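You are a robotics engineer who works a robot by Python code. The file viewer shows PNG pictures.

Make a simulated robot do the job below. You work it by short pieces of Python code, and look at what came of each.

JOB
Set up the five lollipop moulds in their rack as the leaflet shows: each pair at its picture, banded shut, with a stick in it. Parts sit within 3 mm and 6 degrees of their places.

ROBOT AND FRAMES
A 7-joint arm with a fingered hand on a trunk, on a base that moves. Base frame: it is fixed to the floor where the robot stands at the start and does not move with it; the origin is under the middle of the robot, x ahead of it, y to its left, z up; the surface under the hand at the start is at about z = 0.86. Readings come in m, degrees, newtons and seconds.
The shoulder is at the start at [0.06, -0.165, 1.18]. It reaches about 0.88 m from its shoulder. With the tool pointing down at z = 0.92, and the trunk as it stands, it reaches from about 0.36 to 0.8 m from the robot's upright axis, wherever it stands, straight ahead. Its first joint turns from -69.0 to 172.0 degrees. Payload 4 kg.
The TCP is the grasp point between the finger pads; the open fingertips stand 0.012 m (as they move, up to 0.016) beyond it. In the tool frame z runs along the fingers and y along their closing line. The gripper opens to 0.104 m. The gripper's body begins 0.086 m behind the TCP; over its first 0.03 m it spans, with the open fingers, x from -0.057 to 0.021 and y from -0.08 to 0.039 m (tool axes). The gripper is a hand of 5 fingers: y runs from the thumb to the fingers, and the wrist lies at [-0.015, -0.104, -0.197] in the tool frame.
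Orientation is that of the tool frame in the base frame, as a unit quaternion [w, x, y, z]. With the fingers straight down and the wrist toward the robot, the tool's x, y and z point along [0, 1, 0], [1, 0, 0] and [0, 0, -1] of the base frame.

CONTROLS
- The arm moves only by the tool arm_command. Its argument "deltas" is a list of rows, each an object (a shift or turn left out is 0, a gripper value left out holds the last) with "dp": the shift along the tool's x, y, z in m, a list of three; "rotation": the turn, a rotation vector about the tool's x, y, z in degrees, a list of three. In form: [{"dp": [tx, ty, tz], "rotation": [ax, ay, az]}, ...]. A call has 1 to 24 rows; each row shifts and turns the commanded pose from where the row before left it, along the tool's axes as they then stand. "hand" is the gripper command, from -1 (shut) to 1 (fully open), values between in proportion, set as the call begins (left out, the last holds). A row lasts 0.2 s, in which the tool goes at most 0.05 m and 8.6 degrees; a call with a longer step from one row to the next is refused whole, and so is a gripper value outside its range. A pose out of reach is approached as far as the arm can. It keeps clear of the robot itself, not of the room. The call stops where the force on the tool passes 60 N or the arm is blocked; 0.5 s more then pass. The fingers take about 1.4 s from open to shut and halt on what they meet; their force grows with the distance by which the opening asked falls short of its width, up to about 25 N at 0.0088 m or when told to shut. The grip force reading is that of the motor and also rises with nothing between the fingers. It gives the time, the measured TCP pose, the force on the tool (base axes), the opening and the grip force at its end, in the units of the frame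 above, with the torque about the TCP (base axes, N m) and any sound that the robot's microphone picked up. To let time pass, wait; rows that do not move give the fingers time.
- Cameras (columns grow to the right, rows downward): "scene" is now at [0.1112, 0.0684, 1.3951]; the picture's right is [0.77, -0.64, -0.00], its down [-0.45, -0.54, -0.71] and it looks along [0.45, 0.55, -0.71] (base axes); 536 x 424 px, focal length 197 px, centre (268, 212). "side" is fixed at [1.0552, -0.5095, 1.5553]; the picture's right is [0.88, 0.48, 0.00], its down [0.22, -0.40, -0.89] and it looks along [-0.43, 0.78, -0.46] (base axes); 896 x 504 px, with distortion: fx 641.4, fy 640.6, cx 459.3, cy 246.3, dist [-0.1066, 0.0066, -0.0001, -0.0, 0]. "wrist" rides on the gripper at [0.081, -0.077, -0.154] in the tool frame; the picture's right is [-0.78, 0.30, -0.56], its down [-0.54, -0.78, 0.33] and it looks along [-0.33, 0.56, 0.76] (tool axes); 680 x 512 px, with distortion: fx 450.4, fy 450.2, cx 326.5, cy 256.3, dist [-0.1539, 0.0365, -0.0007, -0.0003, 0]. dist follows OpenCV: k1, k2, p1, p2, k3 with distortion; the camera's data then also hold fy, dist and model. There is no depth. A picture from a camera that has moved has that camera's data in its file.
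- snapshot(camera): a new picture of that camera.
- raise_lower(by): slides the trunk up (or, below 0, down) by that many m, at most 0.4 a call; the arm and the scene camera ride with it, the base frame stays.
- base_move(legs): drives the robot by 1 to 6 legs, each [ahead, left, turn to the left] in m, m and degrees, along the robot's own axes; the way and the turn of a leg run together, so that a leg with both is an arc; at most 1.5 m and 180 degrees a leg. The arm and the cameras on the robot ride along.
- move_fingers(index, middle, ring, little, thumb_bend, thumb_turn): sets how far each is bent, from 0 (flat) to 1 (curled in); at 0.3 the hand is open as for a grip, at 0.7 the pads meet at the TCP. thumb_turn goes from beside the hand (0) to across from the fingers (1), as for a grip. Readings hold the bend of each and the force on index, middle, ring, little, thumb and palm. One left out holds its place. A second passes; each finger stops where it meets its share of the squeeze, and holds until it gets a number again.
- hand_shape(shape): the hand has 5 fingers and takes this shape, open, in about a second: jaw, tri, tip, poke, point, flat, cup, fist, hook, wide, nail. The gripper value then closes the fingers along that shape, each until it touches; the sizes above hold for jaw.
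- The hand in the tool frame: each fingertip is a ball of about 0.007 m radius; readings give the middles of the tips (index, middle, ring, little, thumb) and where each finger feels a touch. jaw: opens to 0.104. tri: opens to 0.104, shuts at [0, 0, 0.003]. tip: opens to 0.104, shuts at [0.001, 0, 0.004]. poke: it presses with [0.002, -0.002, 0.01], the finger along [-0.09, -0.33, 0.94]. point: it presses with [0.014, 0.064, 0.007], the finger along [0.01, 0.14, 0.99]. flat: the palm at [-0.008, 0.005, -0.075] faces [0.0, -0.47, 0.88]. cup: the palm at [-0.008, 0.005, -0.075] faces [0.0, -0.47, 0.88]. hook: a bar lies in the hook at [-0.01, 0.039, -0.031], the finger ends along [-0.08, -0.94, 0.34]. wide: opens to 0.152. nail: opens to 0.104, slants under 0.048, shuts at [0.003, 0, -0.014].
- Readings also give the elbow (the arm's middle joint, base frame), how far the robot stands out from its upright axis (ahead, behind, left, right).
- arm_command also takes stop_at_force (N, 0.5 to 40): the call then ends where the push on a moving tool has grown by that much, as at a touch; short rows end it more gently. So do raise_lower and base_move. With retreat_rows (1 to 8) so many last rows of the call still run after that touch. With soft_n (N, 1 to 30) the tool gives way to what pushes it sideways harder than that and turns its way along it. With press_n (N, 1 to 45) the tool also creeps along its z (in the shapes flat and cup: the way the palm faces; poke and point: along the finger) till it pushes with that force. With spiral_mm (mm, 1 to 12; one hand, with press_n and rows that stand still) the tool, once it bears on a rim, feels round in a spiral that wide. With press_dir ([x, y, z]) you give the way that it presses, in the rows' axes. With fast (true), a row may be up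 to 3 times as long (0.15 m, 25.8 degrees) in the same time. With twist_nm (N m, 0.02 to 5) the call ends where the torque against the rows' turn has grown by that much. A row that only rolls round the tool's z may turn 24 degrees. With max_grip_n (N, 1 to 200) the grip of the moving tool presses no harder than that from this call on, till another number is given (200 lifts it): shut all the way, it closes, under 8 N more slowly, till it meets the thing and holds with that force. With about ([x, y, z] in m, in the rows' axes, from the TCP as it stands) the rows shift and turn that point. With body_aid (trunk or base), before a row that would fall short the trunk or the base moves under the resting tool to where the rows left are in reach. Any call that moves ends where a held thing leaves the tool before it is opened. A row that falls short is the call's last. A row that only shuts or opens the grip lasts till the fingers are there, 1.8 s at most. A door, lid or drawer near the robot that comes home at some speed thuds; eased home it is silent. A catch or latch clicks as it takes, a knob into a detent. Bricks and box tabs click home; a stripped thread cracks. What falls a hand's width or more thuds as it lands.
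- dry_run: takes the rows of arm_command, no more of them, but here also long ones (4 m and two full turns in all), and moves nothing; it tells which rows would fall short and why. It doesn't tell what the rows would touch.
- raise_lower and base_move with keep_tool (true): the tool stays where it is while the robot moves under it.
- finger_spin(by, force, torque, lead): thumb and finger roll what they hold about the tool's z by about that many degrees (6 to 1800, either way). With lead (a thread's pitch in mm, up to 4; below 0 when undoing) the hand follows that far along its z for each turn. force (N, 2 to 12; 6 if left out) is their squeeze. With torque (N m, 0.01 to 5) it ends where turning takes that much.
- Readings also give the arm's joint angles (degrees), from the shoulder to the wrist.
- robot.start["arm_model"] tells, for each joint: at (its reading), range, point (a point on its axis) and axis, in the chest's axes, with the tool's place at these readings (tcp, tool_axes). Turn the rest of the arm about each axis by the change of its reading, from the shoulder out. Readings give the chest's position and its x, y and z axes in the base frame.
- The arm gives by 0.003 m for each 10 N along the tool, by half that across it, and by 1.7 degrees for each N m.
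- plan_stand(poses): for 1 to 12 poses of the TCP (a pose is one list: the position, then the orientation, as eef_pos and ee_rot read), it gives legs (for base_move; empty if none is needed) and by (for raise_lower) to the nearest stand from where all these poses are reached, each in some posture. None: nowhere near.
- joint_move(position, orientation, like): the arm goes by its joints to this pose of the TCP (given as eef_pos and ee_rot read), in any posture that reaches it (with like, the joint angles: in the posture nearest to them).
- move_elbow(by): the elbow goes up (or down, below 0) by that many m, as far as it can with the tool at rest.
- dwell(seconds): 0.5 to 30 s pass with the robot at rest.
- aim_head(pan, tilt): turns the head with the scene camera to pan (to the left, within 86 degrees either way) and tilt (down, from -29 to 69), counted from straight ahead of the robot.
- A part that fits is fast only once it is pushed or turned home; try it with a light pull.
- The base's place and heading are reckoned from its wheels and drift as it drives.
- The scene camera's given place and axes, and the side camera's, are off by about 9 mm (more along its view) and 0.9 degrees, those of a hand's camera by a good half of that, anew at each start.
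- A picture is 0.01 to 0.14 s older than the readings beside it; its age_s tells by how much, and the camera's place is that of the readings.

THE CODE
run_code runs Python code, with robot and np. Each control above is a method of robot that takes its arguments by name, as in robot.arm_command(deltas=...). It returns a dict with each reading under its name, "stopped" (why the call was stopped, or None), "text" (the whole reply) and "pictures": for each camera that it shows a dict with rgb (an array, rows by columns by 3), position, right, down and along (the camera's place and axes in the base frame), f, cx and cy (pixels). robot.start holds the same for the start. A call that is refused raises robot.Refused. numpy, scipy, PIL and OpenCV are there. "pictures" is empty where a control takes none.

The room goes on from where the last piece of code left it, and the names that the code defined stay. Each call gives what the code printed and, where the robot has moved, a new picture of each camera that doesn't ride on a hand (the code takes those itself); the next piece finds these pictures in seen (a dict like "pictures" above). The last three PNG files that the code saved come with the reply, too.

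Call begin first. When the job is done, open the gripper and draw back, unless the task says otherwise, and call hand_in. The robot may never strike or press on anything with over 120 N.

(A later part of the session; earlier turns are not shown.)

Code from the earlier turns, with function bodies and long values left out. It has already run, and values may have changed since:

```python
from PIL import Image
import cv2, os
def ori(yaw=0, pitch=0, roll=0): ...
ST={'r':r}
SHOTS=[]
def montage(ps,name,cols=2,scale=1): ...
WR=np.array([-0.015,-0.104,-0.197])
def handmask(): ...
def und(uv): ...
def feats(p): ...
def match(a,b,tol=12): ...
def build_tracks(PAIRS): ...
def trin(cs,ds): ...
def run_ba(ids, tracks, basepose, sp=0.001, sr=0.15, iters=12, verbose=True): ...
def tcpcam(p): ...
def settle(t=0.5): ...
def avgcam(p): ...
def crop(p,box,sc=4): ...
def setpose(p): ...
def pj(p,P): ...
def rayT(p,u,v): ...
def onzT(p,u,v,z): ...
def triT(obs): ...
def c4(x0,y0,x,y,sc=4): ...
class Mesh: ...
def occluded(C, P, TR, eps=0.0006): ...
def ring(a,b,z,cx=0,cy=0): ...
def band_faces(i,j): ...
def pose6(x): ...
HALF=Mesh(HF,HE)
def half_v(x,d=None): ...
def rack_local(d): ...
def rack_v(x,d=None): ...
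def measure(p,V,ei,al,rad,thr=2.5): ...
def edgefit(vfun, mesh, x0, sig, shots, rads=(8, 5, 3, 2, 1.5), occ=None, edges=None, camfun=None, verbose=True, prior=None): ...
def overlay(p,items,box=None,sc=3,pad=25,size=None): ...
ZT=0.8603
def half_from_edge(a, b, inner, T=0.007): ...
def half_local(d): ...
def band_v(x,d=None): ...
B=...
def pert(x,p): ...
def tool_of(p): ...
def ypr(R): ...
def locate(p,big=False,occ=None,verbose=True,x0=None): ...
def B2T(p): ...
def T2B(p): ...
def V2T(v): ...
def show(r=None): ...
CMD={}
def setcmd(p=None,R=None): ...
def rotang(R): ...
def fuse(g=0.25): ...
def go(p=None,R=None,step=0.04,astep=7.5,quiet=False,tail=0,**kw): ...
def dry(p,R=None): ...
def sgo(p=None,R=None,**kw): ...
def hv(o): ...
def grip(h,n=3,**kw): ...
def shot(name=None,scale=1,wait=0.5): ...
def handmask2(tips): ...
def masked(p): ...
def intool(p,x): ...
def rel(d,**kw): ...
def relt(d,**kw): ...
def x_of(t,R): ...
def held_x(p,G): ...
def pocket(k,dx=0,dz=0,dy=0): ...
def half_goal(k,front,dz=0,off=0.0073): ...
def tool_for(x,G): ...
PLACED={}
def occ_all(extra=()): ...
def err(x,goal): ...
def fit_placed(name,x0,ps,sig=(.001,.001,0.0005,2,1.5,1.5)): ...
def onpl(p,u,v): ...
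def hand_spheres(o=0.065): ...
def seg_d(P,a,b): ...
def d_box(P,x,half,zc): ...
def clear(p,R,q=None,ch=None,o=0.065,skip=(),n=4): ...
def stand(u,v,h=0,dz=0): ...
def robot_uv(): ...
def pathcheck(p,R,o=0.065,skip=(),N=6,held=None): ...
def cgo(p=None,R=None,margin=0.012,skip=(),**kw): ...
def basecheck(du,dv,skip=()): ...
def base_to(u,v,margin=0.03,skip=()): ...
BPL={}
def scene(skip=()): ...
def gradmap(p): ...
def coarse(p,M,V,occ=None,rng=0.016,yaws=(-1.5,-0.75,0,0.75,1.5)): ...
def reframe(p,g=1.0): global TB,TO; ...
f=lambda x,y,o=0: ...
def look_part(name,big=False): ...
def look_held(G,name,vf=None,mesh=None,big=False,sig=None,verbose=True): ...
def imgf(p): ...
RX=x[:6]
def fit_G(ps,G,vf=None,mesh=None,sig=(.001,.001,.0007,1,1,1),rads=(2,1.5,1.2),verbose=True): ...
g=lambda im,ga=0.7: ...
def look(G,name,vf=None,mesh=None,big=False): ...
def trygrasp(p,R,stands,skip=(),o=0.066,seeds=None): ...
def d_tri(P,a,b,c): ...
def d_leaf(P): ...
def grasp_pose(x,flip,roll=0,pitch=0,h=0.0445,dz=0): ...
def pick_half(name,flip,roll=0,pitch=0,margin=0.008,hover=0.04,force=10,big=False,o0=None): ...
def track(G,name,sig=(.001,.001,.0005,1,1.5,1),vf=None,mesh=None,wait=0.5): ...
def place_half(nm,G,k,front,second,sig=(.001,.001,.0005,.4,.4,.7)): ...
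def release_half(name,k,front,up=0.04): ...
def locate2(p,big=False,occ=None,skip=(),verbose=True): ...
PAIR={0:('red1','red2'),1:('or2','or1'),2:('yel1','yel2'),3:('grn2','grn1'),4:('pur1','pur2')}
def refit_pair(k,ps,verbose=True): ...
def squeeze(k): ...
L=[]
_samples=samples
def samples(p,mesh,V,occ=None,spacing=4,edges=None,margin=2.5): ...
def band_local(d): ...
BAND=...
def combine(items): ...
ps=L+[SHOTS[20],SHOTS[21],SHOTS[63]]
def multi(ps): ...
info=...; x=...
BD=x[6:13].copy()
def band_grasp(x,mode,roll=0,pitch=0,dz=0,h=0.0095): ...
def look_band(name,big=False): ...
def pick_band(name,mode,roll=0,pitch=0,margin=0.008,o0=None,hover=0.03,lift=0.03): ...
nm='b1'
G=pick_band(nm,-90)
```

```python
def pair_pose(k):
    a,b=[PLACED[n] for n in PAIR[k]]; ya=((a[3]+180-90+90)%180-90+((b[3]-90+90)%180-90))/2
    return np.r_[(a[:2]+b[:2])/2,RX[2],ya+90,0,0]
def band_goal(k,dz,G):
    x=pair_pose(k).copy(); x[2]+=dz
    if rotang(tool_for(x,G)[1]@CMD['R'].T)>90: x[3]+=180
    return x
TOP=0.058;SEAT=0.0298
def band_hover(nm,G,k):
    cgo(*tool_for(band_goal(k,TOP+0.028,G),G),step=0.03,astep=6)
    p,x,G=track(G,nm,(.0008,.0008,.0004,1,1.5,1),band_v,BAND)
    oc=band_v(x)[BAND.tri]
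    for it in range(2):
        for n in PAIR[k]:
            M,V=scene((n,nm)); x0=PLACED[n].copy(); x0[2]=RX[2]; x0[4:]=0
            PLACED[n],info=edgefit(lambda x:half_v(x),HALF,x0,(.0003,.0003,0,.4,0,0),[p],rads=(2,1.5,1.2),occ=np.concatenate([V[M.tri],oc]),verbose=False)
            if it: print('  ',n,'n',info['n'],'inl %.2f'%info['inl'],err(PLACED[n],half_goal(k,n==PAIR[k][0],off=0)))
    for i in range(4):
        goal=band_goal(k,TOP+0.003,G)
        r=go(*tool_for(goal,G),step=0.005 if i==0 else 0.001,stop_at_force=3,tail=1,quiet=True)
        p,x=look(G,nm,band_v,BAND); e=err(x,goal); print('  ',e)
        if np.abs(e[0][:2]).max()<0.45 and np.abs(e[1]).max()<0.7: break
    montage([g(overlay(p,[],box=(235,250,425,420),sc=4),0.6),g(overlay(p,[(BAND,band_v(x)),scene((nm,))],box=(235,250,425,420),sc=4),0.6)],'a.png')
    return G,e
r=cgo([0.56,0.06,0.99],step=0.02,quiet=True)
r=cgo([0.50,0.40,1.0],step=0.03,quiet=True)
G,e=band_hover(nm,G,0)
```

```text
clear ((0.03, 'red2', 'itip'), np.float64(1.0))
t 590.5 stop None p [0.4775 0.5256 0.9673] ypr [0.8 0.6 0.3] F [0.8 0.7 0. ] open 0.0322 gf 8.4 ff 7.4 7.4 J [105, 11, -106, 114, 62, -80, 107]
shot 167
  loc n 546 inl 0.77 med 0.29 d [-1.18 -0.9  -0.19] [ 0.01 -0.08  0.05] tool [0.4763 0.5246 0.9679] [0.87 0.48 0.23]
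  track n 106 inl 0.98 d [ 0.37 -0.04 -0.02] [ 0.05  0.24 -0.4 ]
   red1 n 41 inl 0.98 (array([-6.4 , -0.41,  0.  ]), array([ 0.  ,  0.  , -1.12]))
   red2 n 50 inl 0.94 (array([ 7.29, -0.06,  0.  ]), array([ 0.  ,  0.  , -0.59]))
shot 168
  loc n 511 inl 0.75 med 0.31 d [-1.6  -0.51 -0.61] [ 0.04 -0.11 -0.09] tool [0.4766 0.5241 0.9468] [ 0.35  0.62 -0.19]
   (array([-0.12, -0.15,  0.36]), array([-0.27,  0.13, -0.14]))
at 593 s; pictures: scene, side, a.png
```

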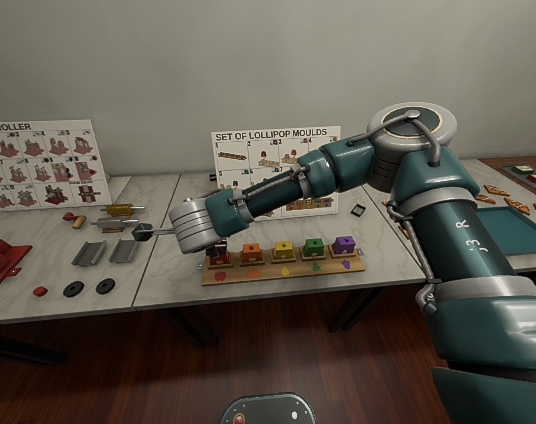

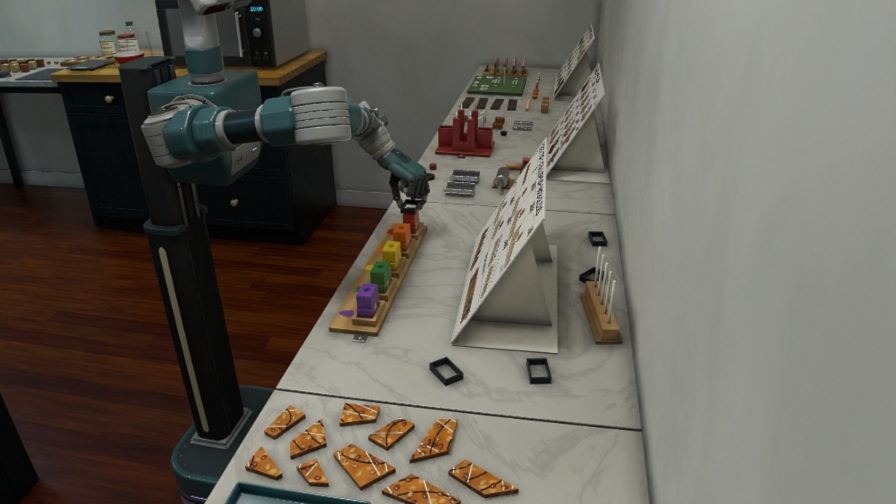

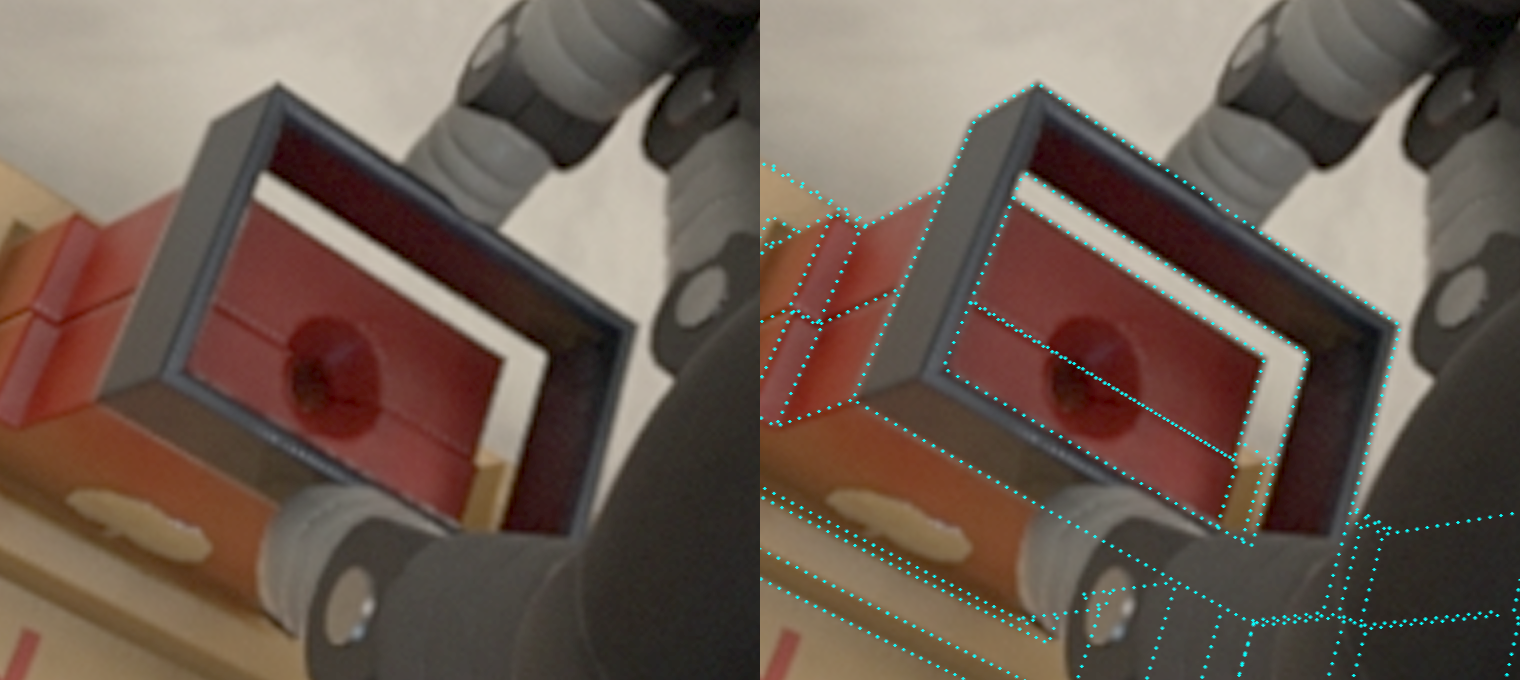

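```python
def band_pic(p,x,nm):
    montage([g(overlay(p,[],box=(235,250,425,420),sc=4),0.6),g(overlay(p,[(BAND,band_v(x)),scene((nm,))],box=(235,250,425,420),sc=4),0.6)],'a.png')
r=rel([0,0,-0.011],step=0.001,stop_at_force=3,tail=2)
p,x=look(G,nm,band_v,BAND); print(err(x,band_goal(0,TOP,G))); band_pic(p,x,nm)
```

```text
t 595.9 stop None p [0.4787 0.5256 0.9365] ypr [ 0.5  0.8 -0.3] F [ 0.5  0.3 -0.6] open 0.0317 gf 8.2 ff 7.3 6.9 J [102, 10, -108, 113, 58, -80, 109]
shot 169
  loc n 521 inl 0.72 med 0.34 d [-1.18 -1.33 -0.43] [ 0.04 -0.08 -0.15] tool [0.4768 0.524  0.9357] [ 0.29  0.66 -0.2 ]
(array([ 0.13, -0.26, -7.75]), array([-0.28,  0.16, -0.21]))
at 596 s; pictures: scene, side, a.png
```

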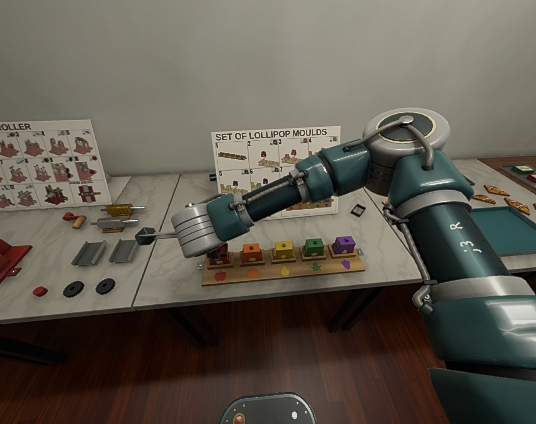

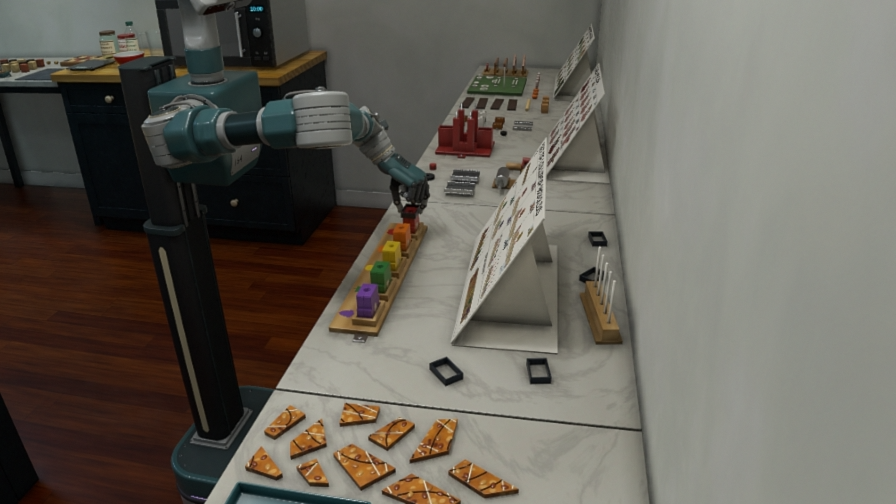

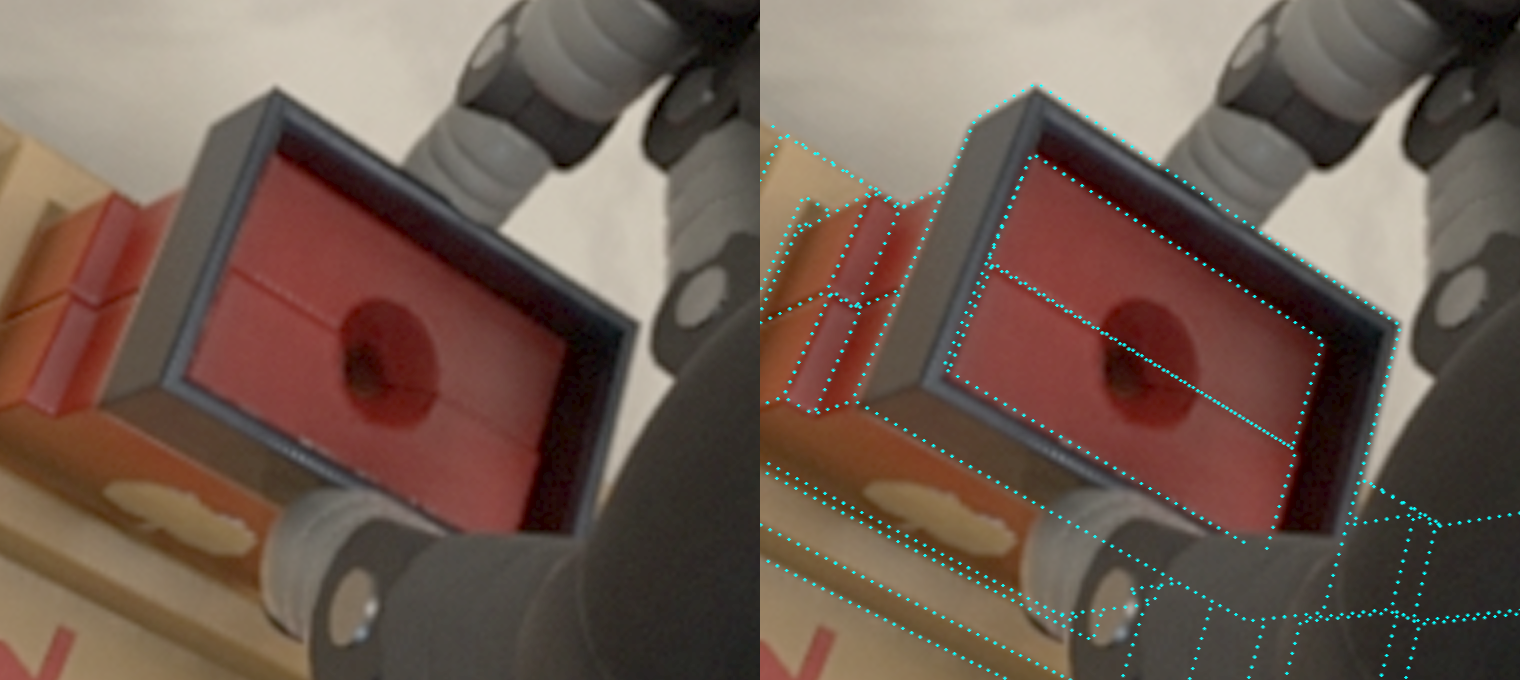

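```python
def band_seat(nm,G,k):
    r=go(*tool_for(band_goal(k,SEAT-0.0015,G),G),step=0.002,stop_at_force=3.5,tail=3)
    p,x=look(G,nm,band_v,BAND); e=err(x,band_goal(k,SEAT,G)); print('  seat',e); band_pic(p,x,nm)
    if e[0][2]>2.5: raise RuntimeError('not down')
    o=ST['r']['opening']; grip(hv(o+0.008),n=2); grip(hv(o+0.020),n=2)
    BPL[nm]=band_goal(k,SEAT,G)
    rel([0,0,0.055],step=0.008,quiet=True)
    p=shot(); locate2(p); setcmd(*tool_of(p))
    M,V=scene((nm,)); x,info=edgefit(lambda x:band_v(x),BAND,BPL[nm],(.0005,.0005,.002,1,2,2),[p],rads=(3,2,1.5),occ=V[M.tri],verbose=False)
    print('  band on pair',k,'n',info['n'],'inl %.2f'%info['inl'],err(x,BPL[nm]))
    c=pj(p,pocket(k,dz=0.03))[0].astype(int); box=(c[0]-100,c[1]-100,c[0]+100,c[1]+100)
    montage([g(overlay(p,[],box=box,sc=3.5)),g(overlay(p,[scene()],box=box,sc=3.5))],'b.png')
band_seat(nm,G,0)
```

```text
t 599.4 stop None p [0.4779 0.5243 0.915 ] ypr [0.9 0.8 0.3] F [-0.1 -0.2  1.3] open 0.0303 gf 7.8 ff 7.2 7.1 J [100, 10, -111, 113, 56, -78, 110]
shot 170
  loc n 468 inl 0.73 med 0.45 d [-1.19 -0.88 -0.57] [ 0.01 -0.02 -0.13] tool [0.4767 0.5243 0.9148] [0.77 0.65 0.34]
  seat (array([ 0.  ,  0.17, -0.42]), array([0.26, 0.15, 0.27]))
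t 601.5 stop None p [0.478  0.526  0.9135] ypr [0.9 0.8 0.3] F [ 0.1 -0.1  0.7] open 0.0369 gf 0.0 ff 0.1 0.0 J [100, 10, -111, 113, 56, -78, 110]
   tips [-0.0003, 0.0263, 0.0035] [0.0001, -0.0265, 0.0027]
t 602.5 stop None p [0.4781 0.5259 0.9136] ypr [0.9 0.8 0.3] F [ 0.2  0.  -0. ] open 0.047 gf 0.0 ff 0.1 0.0 J [100, 10, -111, 113, 56, -78, 110]
   tips [0.0006, 0.0312, 0.0042] [0.0004, -0.0318, 0.0037]
shot 171
  loc n 611 inl 0.76 med 0.41 d [-1.58 -1.37  0.31] [-0.    0.01 -0.11] tool [0.4763 0.5241 0.9693] [0.8  0.74 0.31]
  band on pair 0 n 53 inl 0.92 (array([-0.51,  0.02, -2.19]), array([-1.59,  2.51,  0.62]))
at 605 s; pictures: scene, side, a.png, b.png
```

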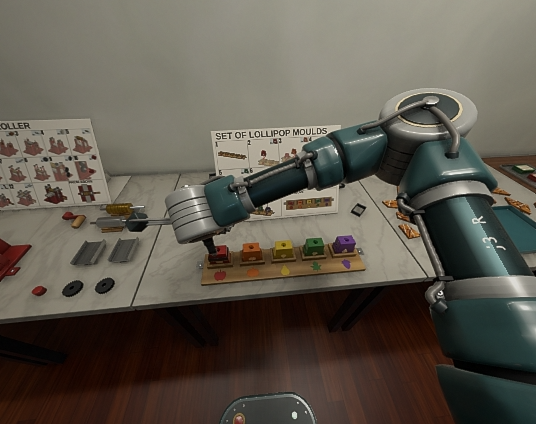

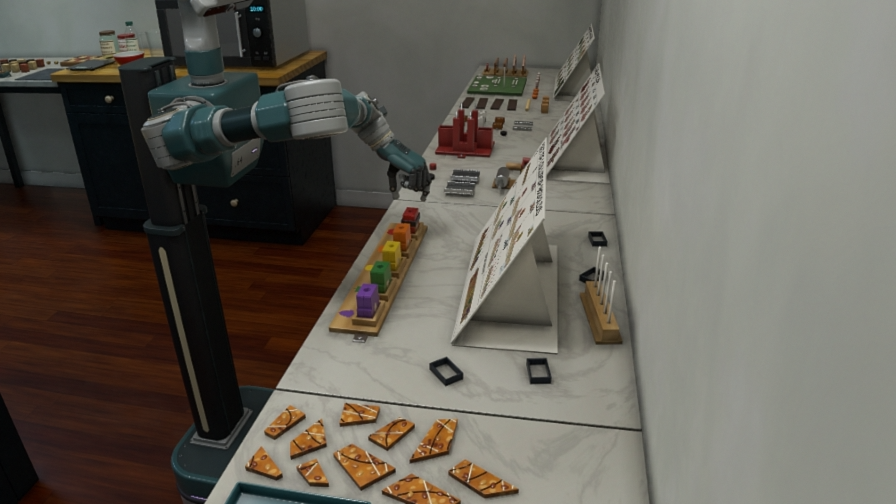

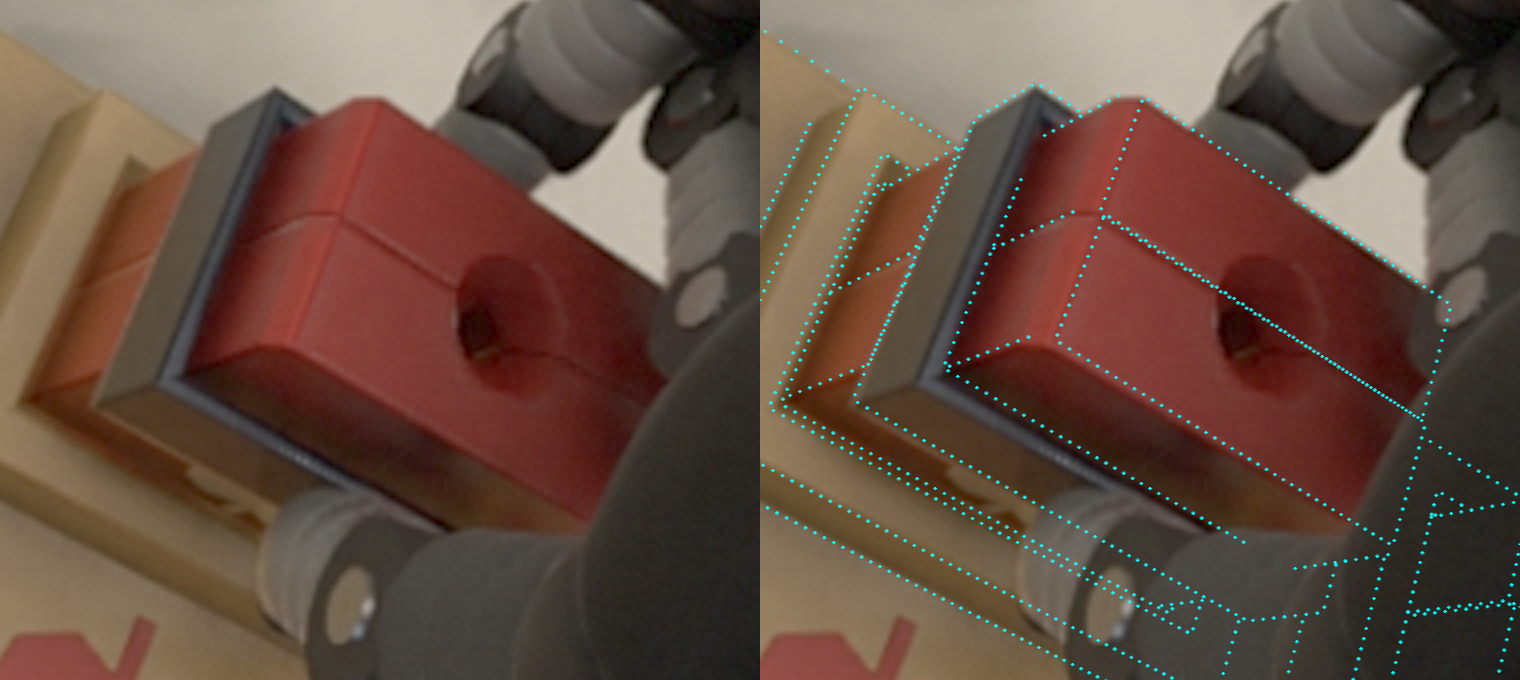

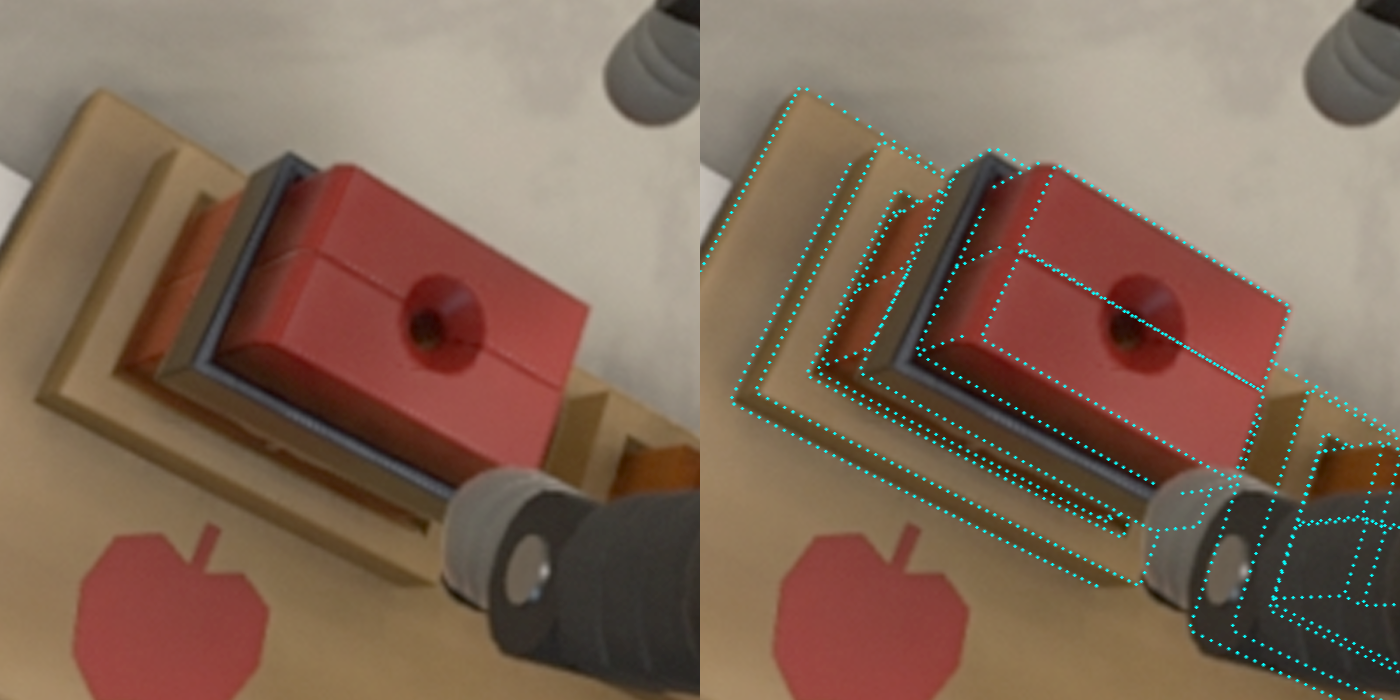

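```python
r=cgo([0.48,0.52,1.0],margin=0.005,quiet=True)
r=cgo([0.55,0.15,1.0],quiet=True)
nm='b2'
r=cgo([0.65,0.035,0.96],ori(43))
G=pick_band(nm,-90)
os.replace('a.png','c.png')
r=cgo([0.63,0.04,0.99],step=0.02,quiet=True)
r=cgo([0.50,0.35,1.0],ori(1),step=0.03,quiet=True)
G,e=band_hover(nm,G,1)
```

```text
clear ((0.051, 'leaf', 'itip'), np.float64(0.83))
t 609.8 stop None p [0.6508 0.0351 0.9622] ypr [42.9 -0.3 -0.2] F [0.7 0.1 0.7] open 0.0471 gf 0.0 ff 0.0 0.1 J [94, 59, -101, 62, 123, -58, -51]
t 610.4 stop None p [0.6509 0.0346 0.9624] ypr [42.9 -0.2 -0.3] F [-0.1  0.  -0.1] open 0.0494 gf 0.0 ff 0.0 0.0 J [94, 59, -101, 61, 123, -58, -51]
   tips [0.0006, 0.0312, 0.0042] [-0.0003, -0.0331, 0.0022]
  clear ((0.03, 'table', 'itip'), np.float64(1.0))
t 611.3 stop None p [0.6568 0.0326 0.905 ] ypr [42.9 -0.3 -0.2] F [-0.6 -0.8  0.3] open 0.0495 gf 0.2 ff 0.0 0.1 J [87, 57, -100, 57, 127, -53, -57]
shot 172
  loc n 168 inl 1.00 med 0.15 d [-0.9   0.34 -0.04] [ 0.04  0.02 -0.11] tool [0.6552 0.0334 0.905 ] [42.77 -0.19 -0.28]
  band b2 n 151 inl 0.99 [  0.6573   0.0339   0.8603 132.8239] d [1.5 1.3]
  clear ((0.038, 'leaf', 'ipip'), np.float64(0.5))
t 613.5 stop None p [0.6587 0.034  0.8758] ypr [42.9  0.1  0.2] F [-0.5  0.7 -0.1] open 0.0495 gf 0.0 ff 0.0 0.0 J [82, 54, -99, 53, 128, -52, -60]
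shot 173
  loc n 165 inl 0.99 med 0.16 d [0.76 1.58 0.13] [ 0.03  0.01 -0.13] tool [0.6602 0.0354 0.8757] [42.77  0.1   0.23]
  band b2 n 149 inl 0.82 [  0.6577   0.0331   0.8603 132.5376] d [ 0.4 -0.8]
  residual [-1.91 -2.05 -2.9 ]
t 615.8 stop None p [0.6592 0.0317 0.8724] ypr [42.9  0.1  0.2] F [-0.2 -0.3  0. ] open 0.0413 gf 0.0 ff 0.0 0.1 J [82, 55, -98, 53, 128, -52, -60]
   tips [0.0, 0.0279, 0.0043] [-0.0006, -0.0297, 0.0033]
t 617.8 stop None p [0.6592 0.0317 0.8722] ypr [42.9  0.1  0.2] F [ 0.   0.1 -0.1] open 0.0318 gf 8.4 ff 7.7 7.5 J [82, 55, -98, 53, 128, -52, -60]
   tips [-0.0008, 0.0221, 0.0038] [-0.0005, -0.0227, 0.0033]
shot 174
  G fit n 108 inl 1.00 G [ 0.72 -0.01 12.4 ] d [ 0.52  0.59 -0.1 ] [-0.54 -0.82  0.2 ]
  clear ((0.029, 'or1', 'itip'), np.float64(1.0))
t 625.1 stop None p [0.476  0.4321 0.9702] ypr [0.9 0.7 0.9] F [ 0.6 -0.4 -0.3] open 0.0317 gf 7.9 ff 7.4 7.3 J [107, 28, -110, 126, 58, -76, 103]
shot 175
  loc n 944 inl 0.78 med 0.30 d [-1.18 -0.62  0.36] [-0.04 -0.06  0.06] tool [0.4743 0.431  0.9686] [0.95 0.61 0.97]
  track n 107 inl 0.99 d [ 0.08 -0.04  0.01] [-0.02 -0.2   0.07]
   or2 n 62 inl 0.82 (array([-6.62, -0.74,  0.  ]), array([ 0.  ,  0.  , -0.86]))
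   or1 n 60 inl 0.87 (array([7.32, 0.38, 0.  ]), array([ 0.  ,  0.  , -0.23]))
shot 176
  loc n 961 inl 0.74 med 0.29 d [-1.99  0.02  0.12] [-0.02  0.05  0.  ] tool [0.4791 0.4335 0.9454] [0.43 0.19 0.99]
   (array([ 0.6 , -0.19, -0.23]), array([-0.03, -0.37, -0.16]))
shot 177
  loc n 936 inl 0.75 med 0.32 d [-1.31 -0.31 -0.58] [ 0.03 -0.    0.03] tool [0.478  0.4338 0.9462] [0.47 0.82 0.61]
   (array([-0.66,  0.02,  0.54]), array([-0.41,  0.26, -0.11]))
shot 178
  loc n 942 inl 0.77 med 0.30 d [-0.67 -0.23 -0.99] [0.04 0.03 0.03] tool [0.4784 0.4339 0.9448] [0.47 0.79 1.13]
   (array([-0.19,  0.24, -0.76]), array([ 0.11,  0.23, -0.12]))
at 630 s; pictures: scene, side, c.png, a.png
```

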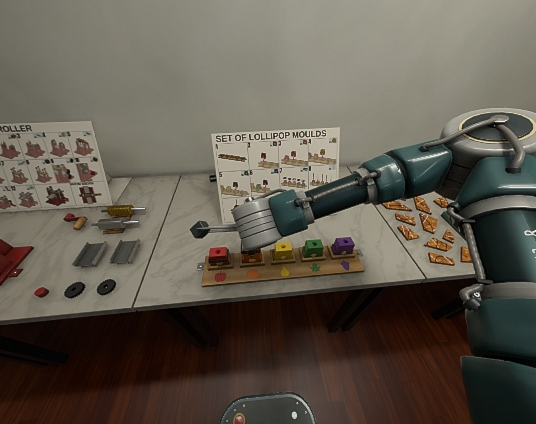

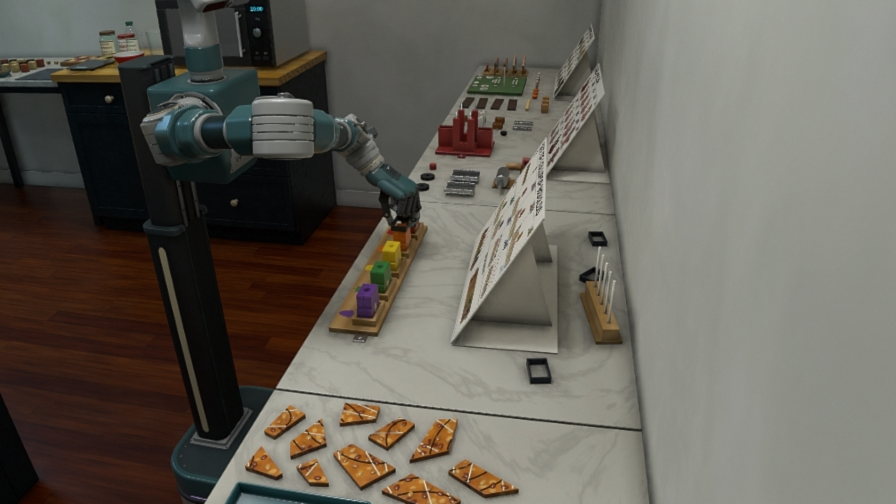

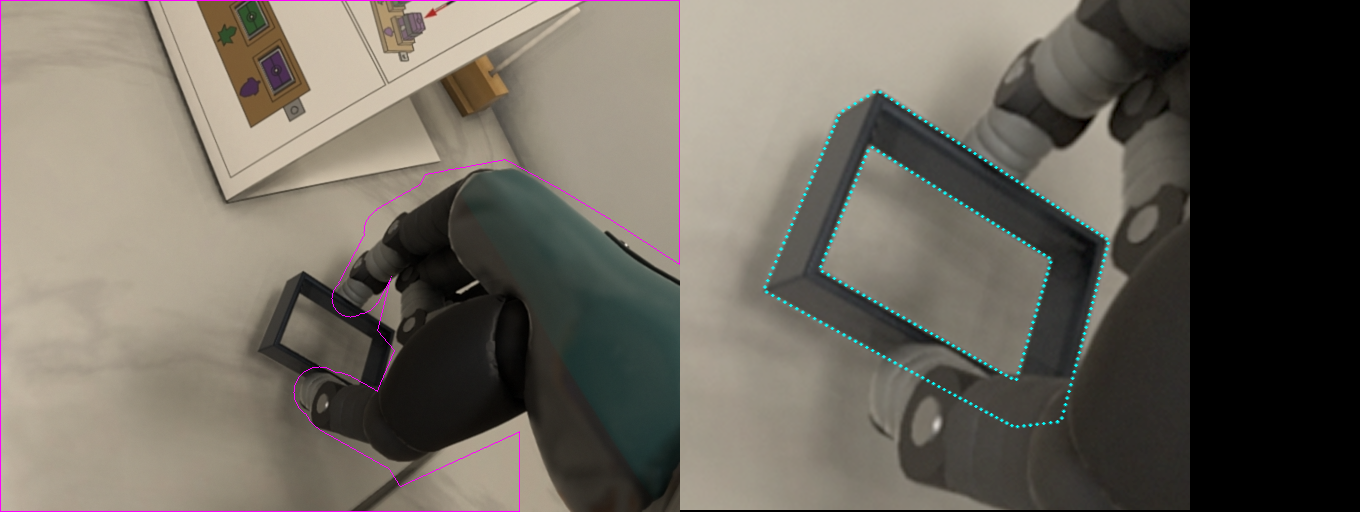

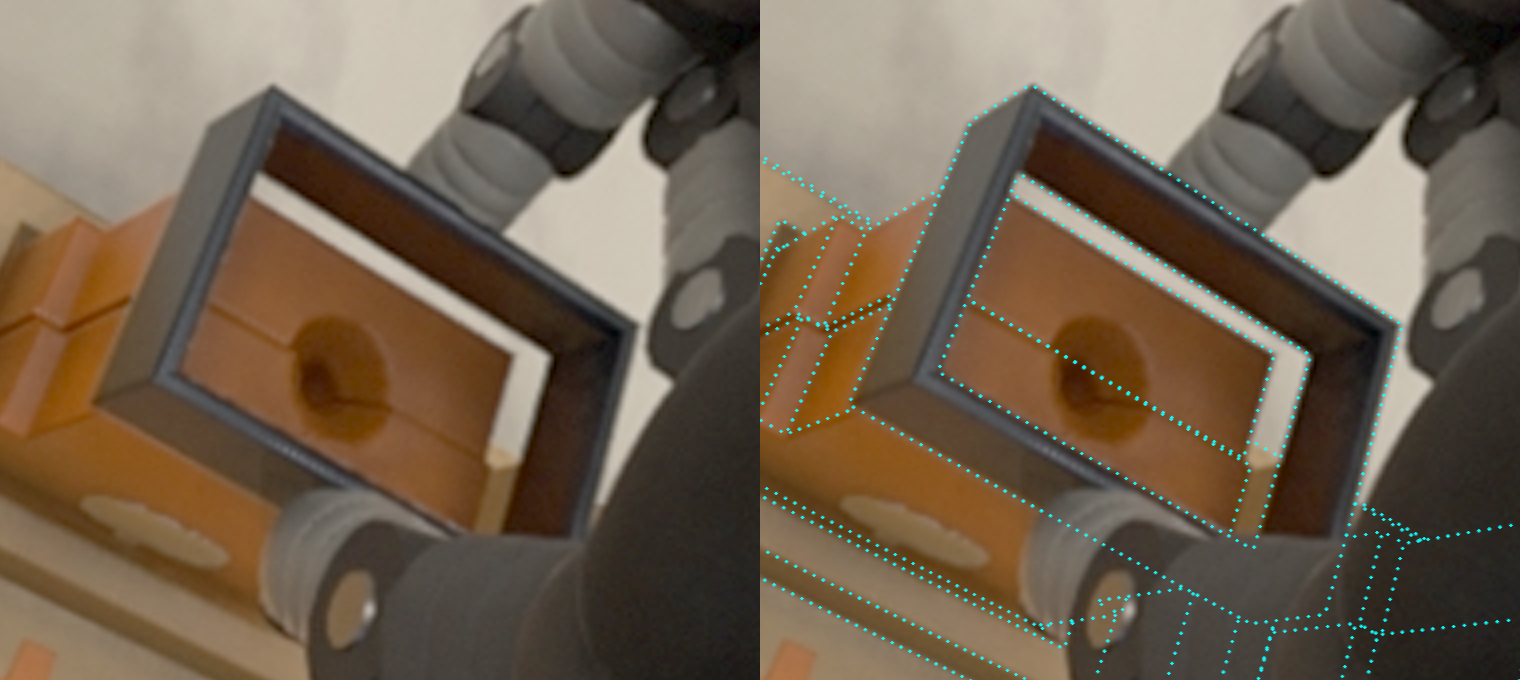

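```python
def band_on(nm,G,k):
    r=rel([0,0,-0.011],step=0.001,stop_at_force=3.5,tail=2)
    p,x,G2=track(G,nm,(.0005,.0005,.0005,1,2,1),band_v,BAND); e=err(x,band_goal(k,TOP,G)); print('  on',e); band_pic(p,x,nm)
    if r['stopped'] or e[0][2]>-5 or np.abs(e[1]).max()>3: raise RuntimeError('caught')
    band_seat(nm,G,k)
band_on(nm,G,1)
```

```text
t 633.0 stop None p [0.4817 0.4335 0.9345] ypr [0.5 0.5 1.1] F [ 0.1 -0.8 -0.3] open 0.0302 gf 7.8 ff 7.8 7.9 J [103, 27, -113, 124, 52, -75, 106]
shot 179
  loc n 967 inl 0.75 med 0.27 d [-1.9  -0.79 -0.51] [ 0.06 -0.07  0.03] tool [0.4793 0.4337 0.9346] [0.5  0.34 1.15]
  track n 77 inl 0.97 d [-0.19  0.08  0.1 ] [ 0.09 -0.24 -0.4 ]
  on (array([ 0.85, -0.18, -8.08]), array([-0.1 , -0.14,  0.32]))
t 636.5 stop None p [0.4787 0.4352 0.9142] ypr [0.4 0.9 1.2] F [-0.1 -0.5  2.5] open 0.0308 gf 8.3 ff 8.2 8.2 J [100, 26, -114, 123, 49, -75, 107]
shot 180
  loc n 892 inl 0.73 med 0.28 d [-0.96 -1.33 -0.74] [ 0.01 -0.02  0.04] tool [0.4782 0.4345 0.9139] [0.48 0.76 1.26]
  seat (array([-0.39,  0.9 , -0.54]), array([ 0.24,  0.2 , -0.11]))
t 638.5 stop None p [0.4782 0.4349 0.9113] ypr [0.5 0.9 1.3] F [-0.1 -0.   0.8] open 0.037 gf 0.1 ff 0.0 0.1 J [100, 26, -114, 123, 49, -75, 107]
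   tips [0.0003, 0.0257, 0.0041] [0.0, -0.0271, 0.0034]
t 639.5 stop None p [0.4782 0.4348 0.9114] ypr [0.5 0.9 1.3] F [-0.  -0.  -0.1] open 0.0487 gf 0.1 ff 0.0 0.1 J [100, 26, -114, 123, 49, -75, 107]
   tips [-0.0002, 0.0326, 0.0045] [-0.0005, -0.0332, 0.0041]
shot 181
  loc n 1009 inl 0.73 med 0.43 d [-1.64 -1.19  0.35] [0.11 0.05 0.04] tool [0.478  0.4341 0.9686] [0.52 0.93 1.4 ]
  band on pair 1 n 57 inl 0.96 (array([-0.59, -0.14, -1.69]), array([0.29, 1.5 , 0.25]))
at 642 s; pictures: scene, side, a.png, b.png
```

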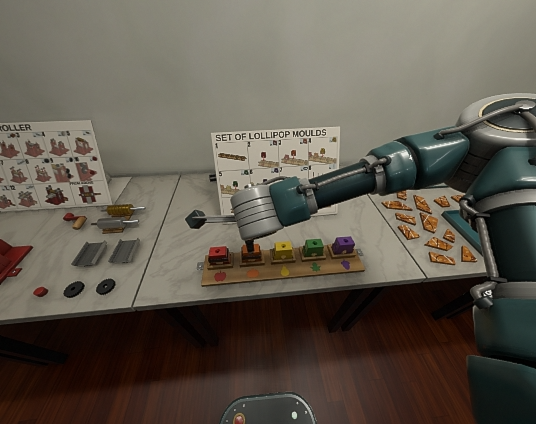

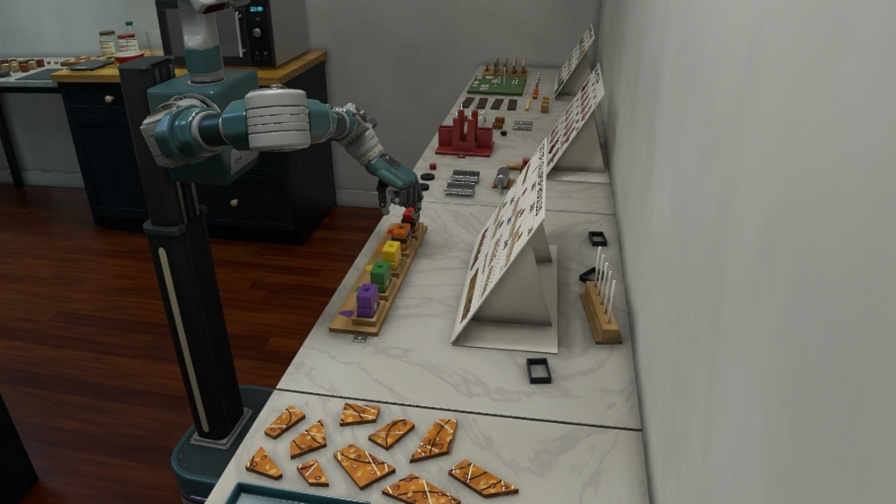

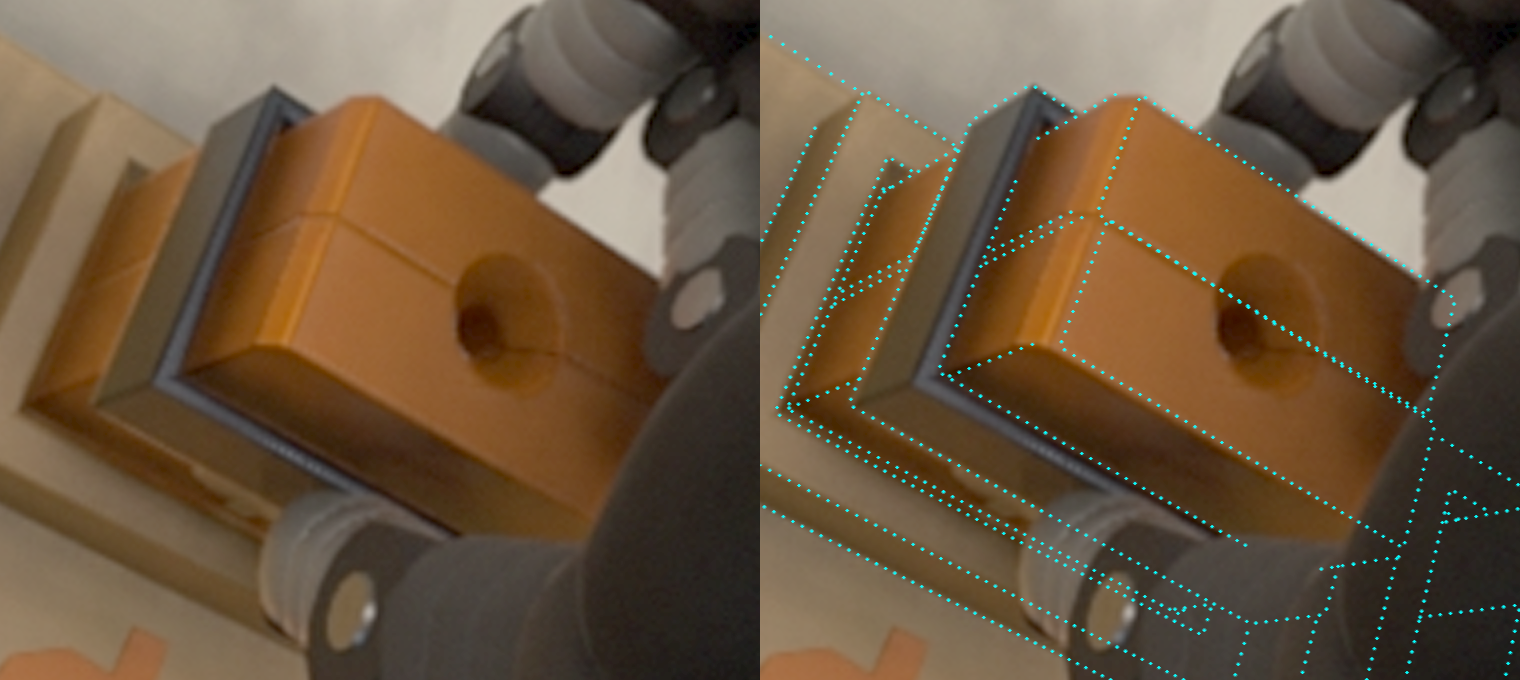

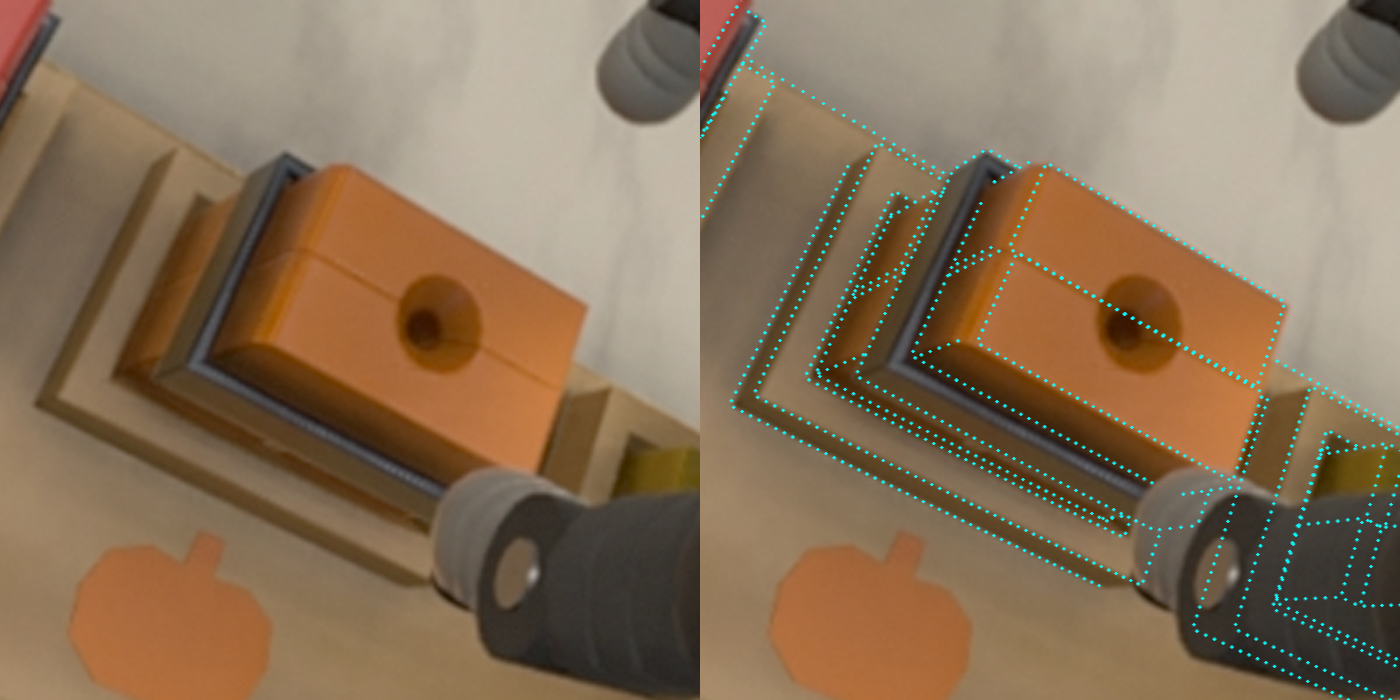

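```python
def hand_clear(p,R,o,skip=(),n=3):
    c,rad,nm_=hand_spheres(o); P=p+c@R.T
    tb=np.where([a in('itip','ttip','idip','tip2') for a in nm_],1,P[:,2]-ZT-rad)
    out=clear(p,R,None,None,o,skip+('table',),n=n)+[(round(float(tb.min()),3),'table',nm_[int(tb.argmin())])]
    return sorted(out)[:n]
for b in ('b3','b4','b5'):
    res=[]
    for mode in (0,90,180,-90):
        for roll in range(-50,41,10):
            for pitch in (-20,-10,0,10,20):
                p_,R_=band_grasp(B[b],mode,roll,pitch); o=(0.0353 if abs(mode)==90 else 0.053)+0.012
                c=hand_clear(p_,R_,o,n=2); res.append((c[0][0],mode,round(ypr(R_)[0]),roll,pitch,(p_+R_@WR).round(2),c))
    print(b)
    for mode in (0,90,180,-90):
        for t in sorted([t for t in res if t[1]==mode and t[4]==0],key=lambda t:-t[0])[:2]+sorted([t for t in res if t[1]==mode and t[4]!=0],key=lambda t:-t[0])[:1]: print('  ',t[1:])
```

```text
b3
   (0, 102, -50, 0, array([ 0.69, -0.07,  1.01]), [(0.012, 'leaf', 'itip'), (0.013, 'table', 'cam')])
   (0, 102, -40, 0, array([ 0.72, -0.06,  1.03]), [(0.012, 'leaf', 'itip'), (0.028, 'table', 'ipip')])
   (0, 102, -20, -20, array([ 0.79, -0.11,  1.02]), [(0.021, 'leaf', 'itip'), (0.023, 'table', 'tmcp')])
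   (90, -168, 20, 0, array([0.9 , 0.17, 1.05]), [(0.017, 'sticks', 'wrist'), (0.018, 'wall', 'wrist')])
   (90, -168, 10, 0, array([0.9 , 0.13, 1.06]), [(0.011, 'wall', 'wrist'), (0.03, 'leaf', 'cdip')])
   (90, -168, -10, 10, array([0.88, 0.06, 1.08]), [(0.03, 'table', 'ipip'), (0.033, 'wall', 'wrist')])
   (180, -78, -30, 0, array([0.87, 0.18, 1.05]), [(-0.019, 'sticks', 'cam'), (-0.01, 'wall', 'cam')])
   (180, -78, 30, 0, array([0.68, 0.14, 1.04]), [(-0.022, 'leaf', 'stalk'), (0.012, 'table', 'cdip')])
   (180, -78, -20, 10, array([0.85, 0.14, 1.08]), [(0.002, 'sticks', 'cam'), (0.004, 'wall', 'cam')])
   (-90, 12, 20, 0, array([ 0.73, -0.04,  1.05]), [(0.021, 'leaf', 'cam'), (0.022, 'table', 'cdip')])
   (-90, 12, 30, 0, array([ 0.73, -0.07,  1.04]), [(0.012, 'table', 'cdip'), (0.045, 'leaf', 'itip')])
   (-90, 12, 10, -20, array([ 0.66, -0.02,  1.02]), [(0.028, 'table', 'tmcp'), (0.03, 'leaf', 'cam')])
b4
   (0, 101, -10, 0, array([0.92, 0.48, 1.07]), [(-0.01, 'wall', 'wrist'), (-0.002, 'leaf', 'cam')])
   (0, 101, -40, 0, array([0.82, 0.46, 1.03]), [(-0.025, 'leaf', 'cam'), (0.028, 'table', 'ipip')])
   (0, 101, -20, 20, array([0.87, 0.55, 1.09]), [(0.006, 'leaf', 'cam'), (0.011, 'wall', 'cdip')])
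   (90, -169, 40, 0, array([0.99, 0.74, 1.01]), [(-0.089, 'wall', 'wrist'), (0.001, 'table', 'cdip')])
   (90, -169, 30, 0, array([1.  , 0.72, 1.04]), [(-0.094, 'wall', 'wrist'), (0.012, 'table', 'cdip')])
   (90, -169, 20, 20, array([0.94, 0.67, 1.08]), [(-0.032, 'wall', 'wrist'), (0.012, 'table', 'cpip')])
   (180, -79, 30, 0, array([0.79, 0.67, 1.04]), [(0.012, 'table', 'cdip'), (0.03, 'leaf', 'cpip')])
   (180, -79, 20, 0, array([0.82, 0.67, 1.05]), [(0.001, 'wall', 'cam'), (0.022, 'table', 'cdip')])
   (180, -79, 30, -20, array([0.78, 0.72, 0.99]), [(0.014, 'table', 'cdip'), (0.031, 'wall', 'itip')])
   (-90, 11, -50, 0, array([0.79, 0.71, 1.01]), [(-0.002, 'wall', 'ipip'), (0.013, 'table', 'cam')])
   (-90, 11, -40, 0, array([0.79, 0.68, 1.03]), [(-0.002, 'wall', 'ipip'), (0.028, 'table', 'ipip')])
   (-90, 11, -40, -20, array([0.75, 0.67, 0.99]), [(0.009, 'wall', 'itip'), (0.011, 'table', 'cam')])
b5
   (0, 53, -10, 0, array([0.83, 0.33, 1.07]), [(-0.002, 'leaf', 'wrist'), (0.001, 'wall', 'cpip')])
   (0, 53, 0, 0, array([0.86, 0.31, 1.07]), [(-0.006, 'wall', 'cpip'), (-0.001, 'sticks', 'palm2')])
   (0, 53, 0, -20, array([0.82, 0.26, 1.02]), [(-0.004, 'sticks', 'palm2'), (-0.003, 'leaf', 'wrist')])
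   (90, 143, -30, 0, array([0.94, 0.27, 1.05]), [(-0.026, 'sticks', 'palm2'), (-0.025, 'wall', 'wrist')])
   (90, 143, -50, 0, array([0.9 , 0.23, 1.01]), [(-0.03, 'sticks', 'wrist'), (-0.004, 'holder', 'tmcp')])
   (90, 143, -20, 20, array([0.9 , 0.34, 1.09]), [(0.012, 'wall', 'wrist'), (0.019, 'table', 'ipip')])
   (180, -127, 40, 0, array([0.86, 0.57, 1.01]), [(-0.0, 'leaf', 'cpip'), (0.001, 'table', 'cdip')])
   (180, -127, 30, 0, array([0.88, 0.55, 1.04]), [(-0.019, 'wall', 'cam'), (0.01, 'leaf', 'cmcp')])
   (180, -127, 30, 10, array([0.86, 0.53, 1.05]), [(0.002, 'wall', 'cam'), (0.005, 'leaf', 'cpip')])
   (-90, -37, -20, 0, array([0.86, 0.51, 1.06]), [(0.003, 'wall', 'iprox'), (0.021, 'leaf', 'wrist')])
   (-90, -37, -10, 0, array([0.83, 0.48, 1.07]), [(-0.002, 'leaf', 'wrist'), (0.009, 'wall', 'iprox')])
   (-90, -37, -30, -20, array([0.83, 0.57, 1.  ]), [(0.013, 'wall', 'iprox'), (0.021, 'table', 'tmcp')])
at 642 s; pictures: none, as the robot has not moved
```

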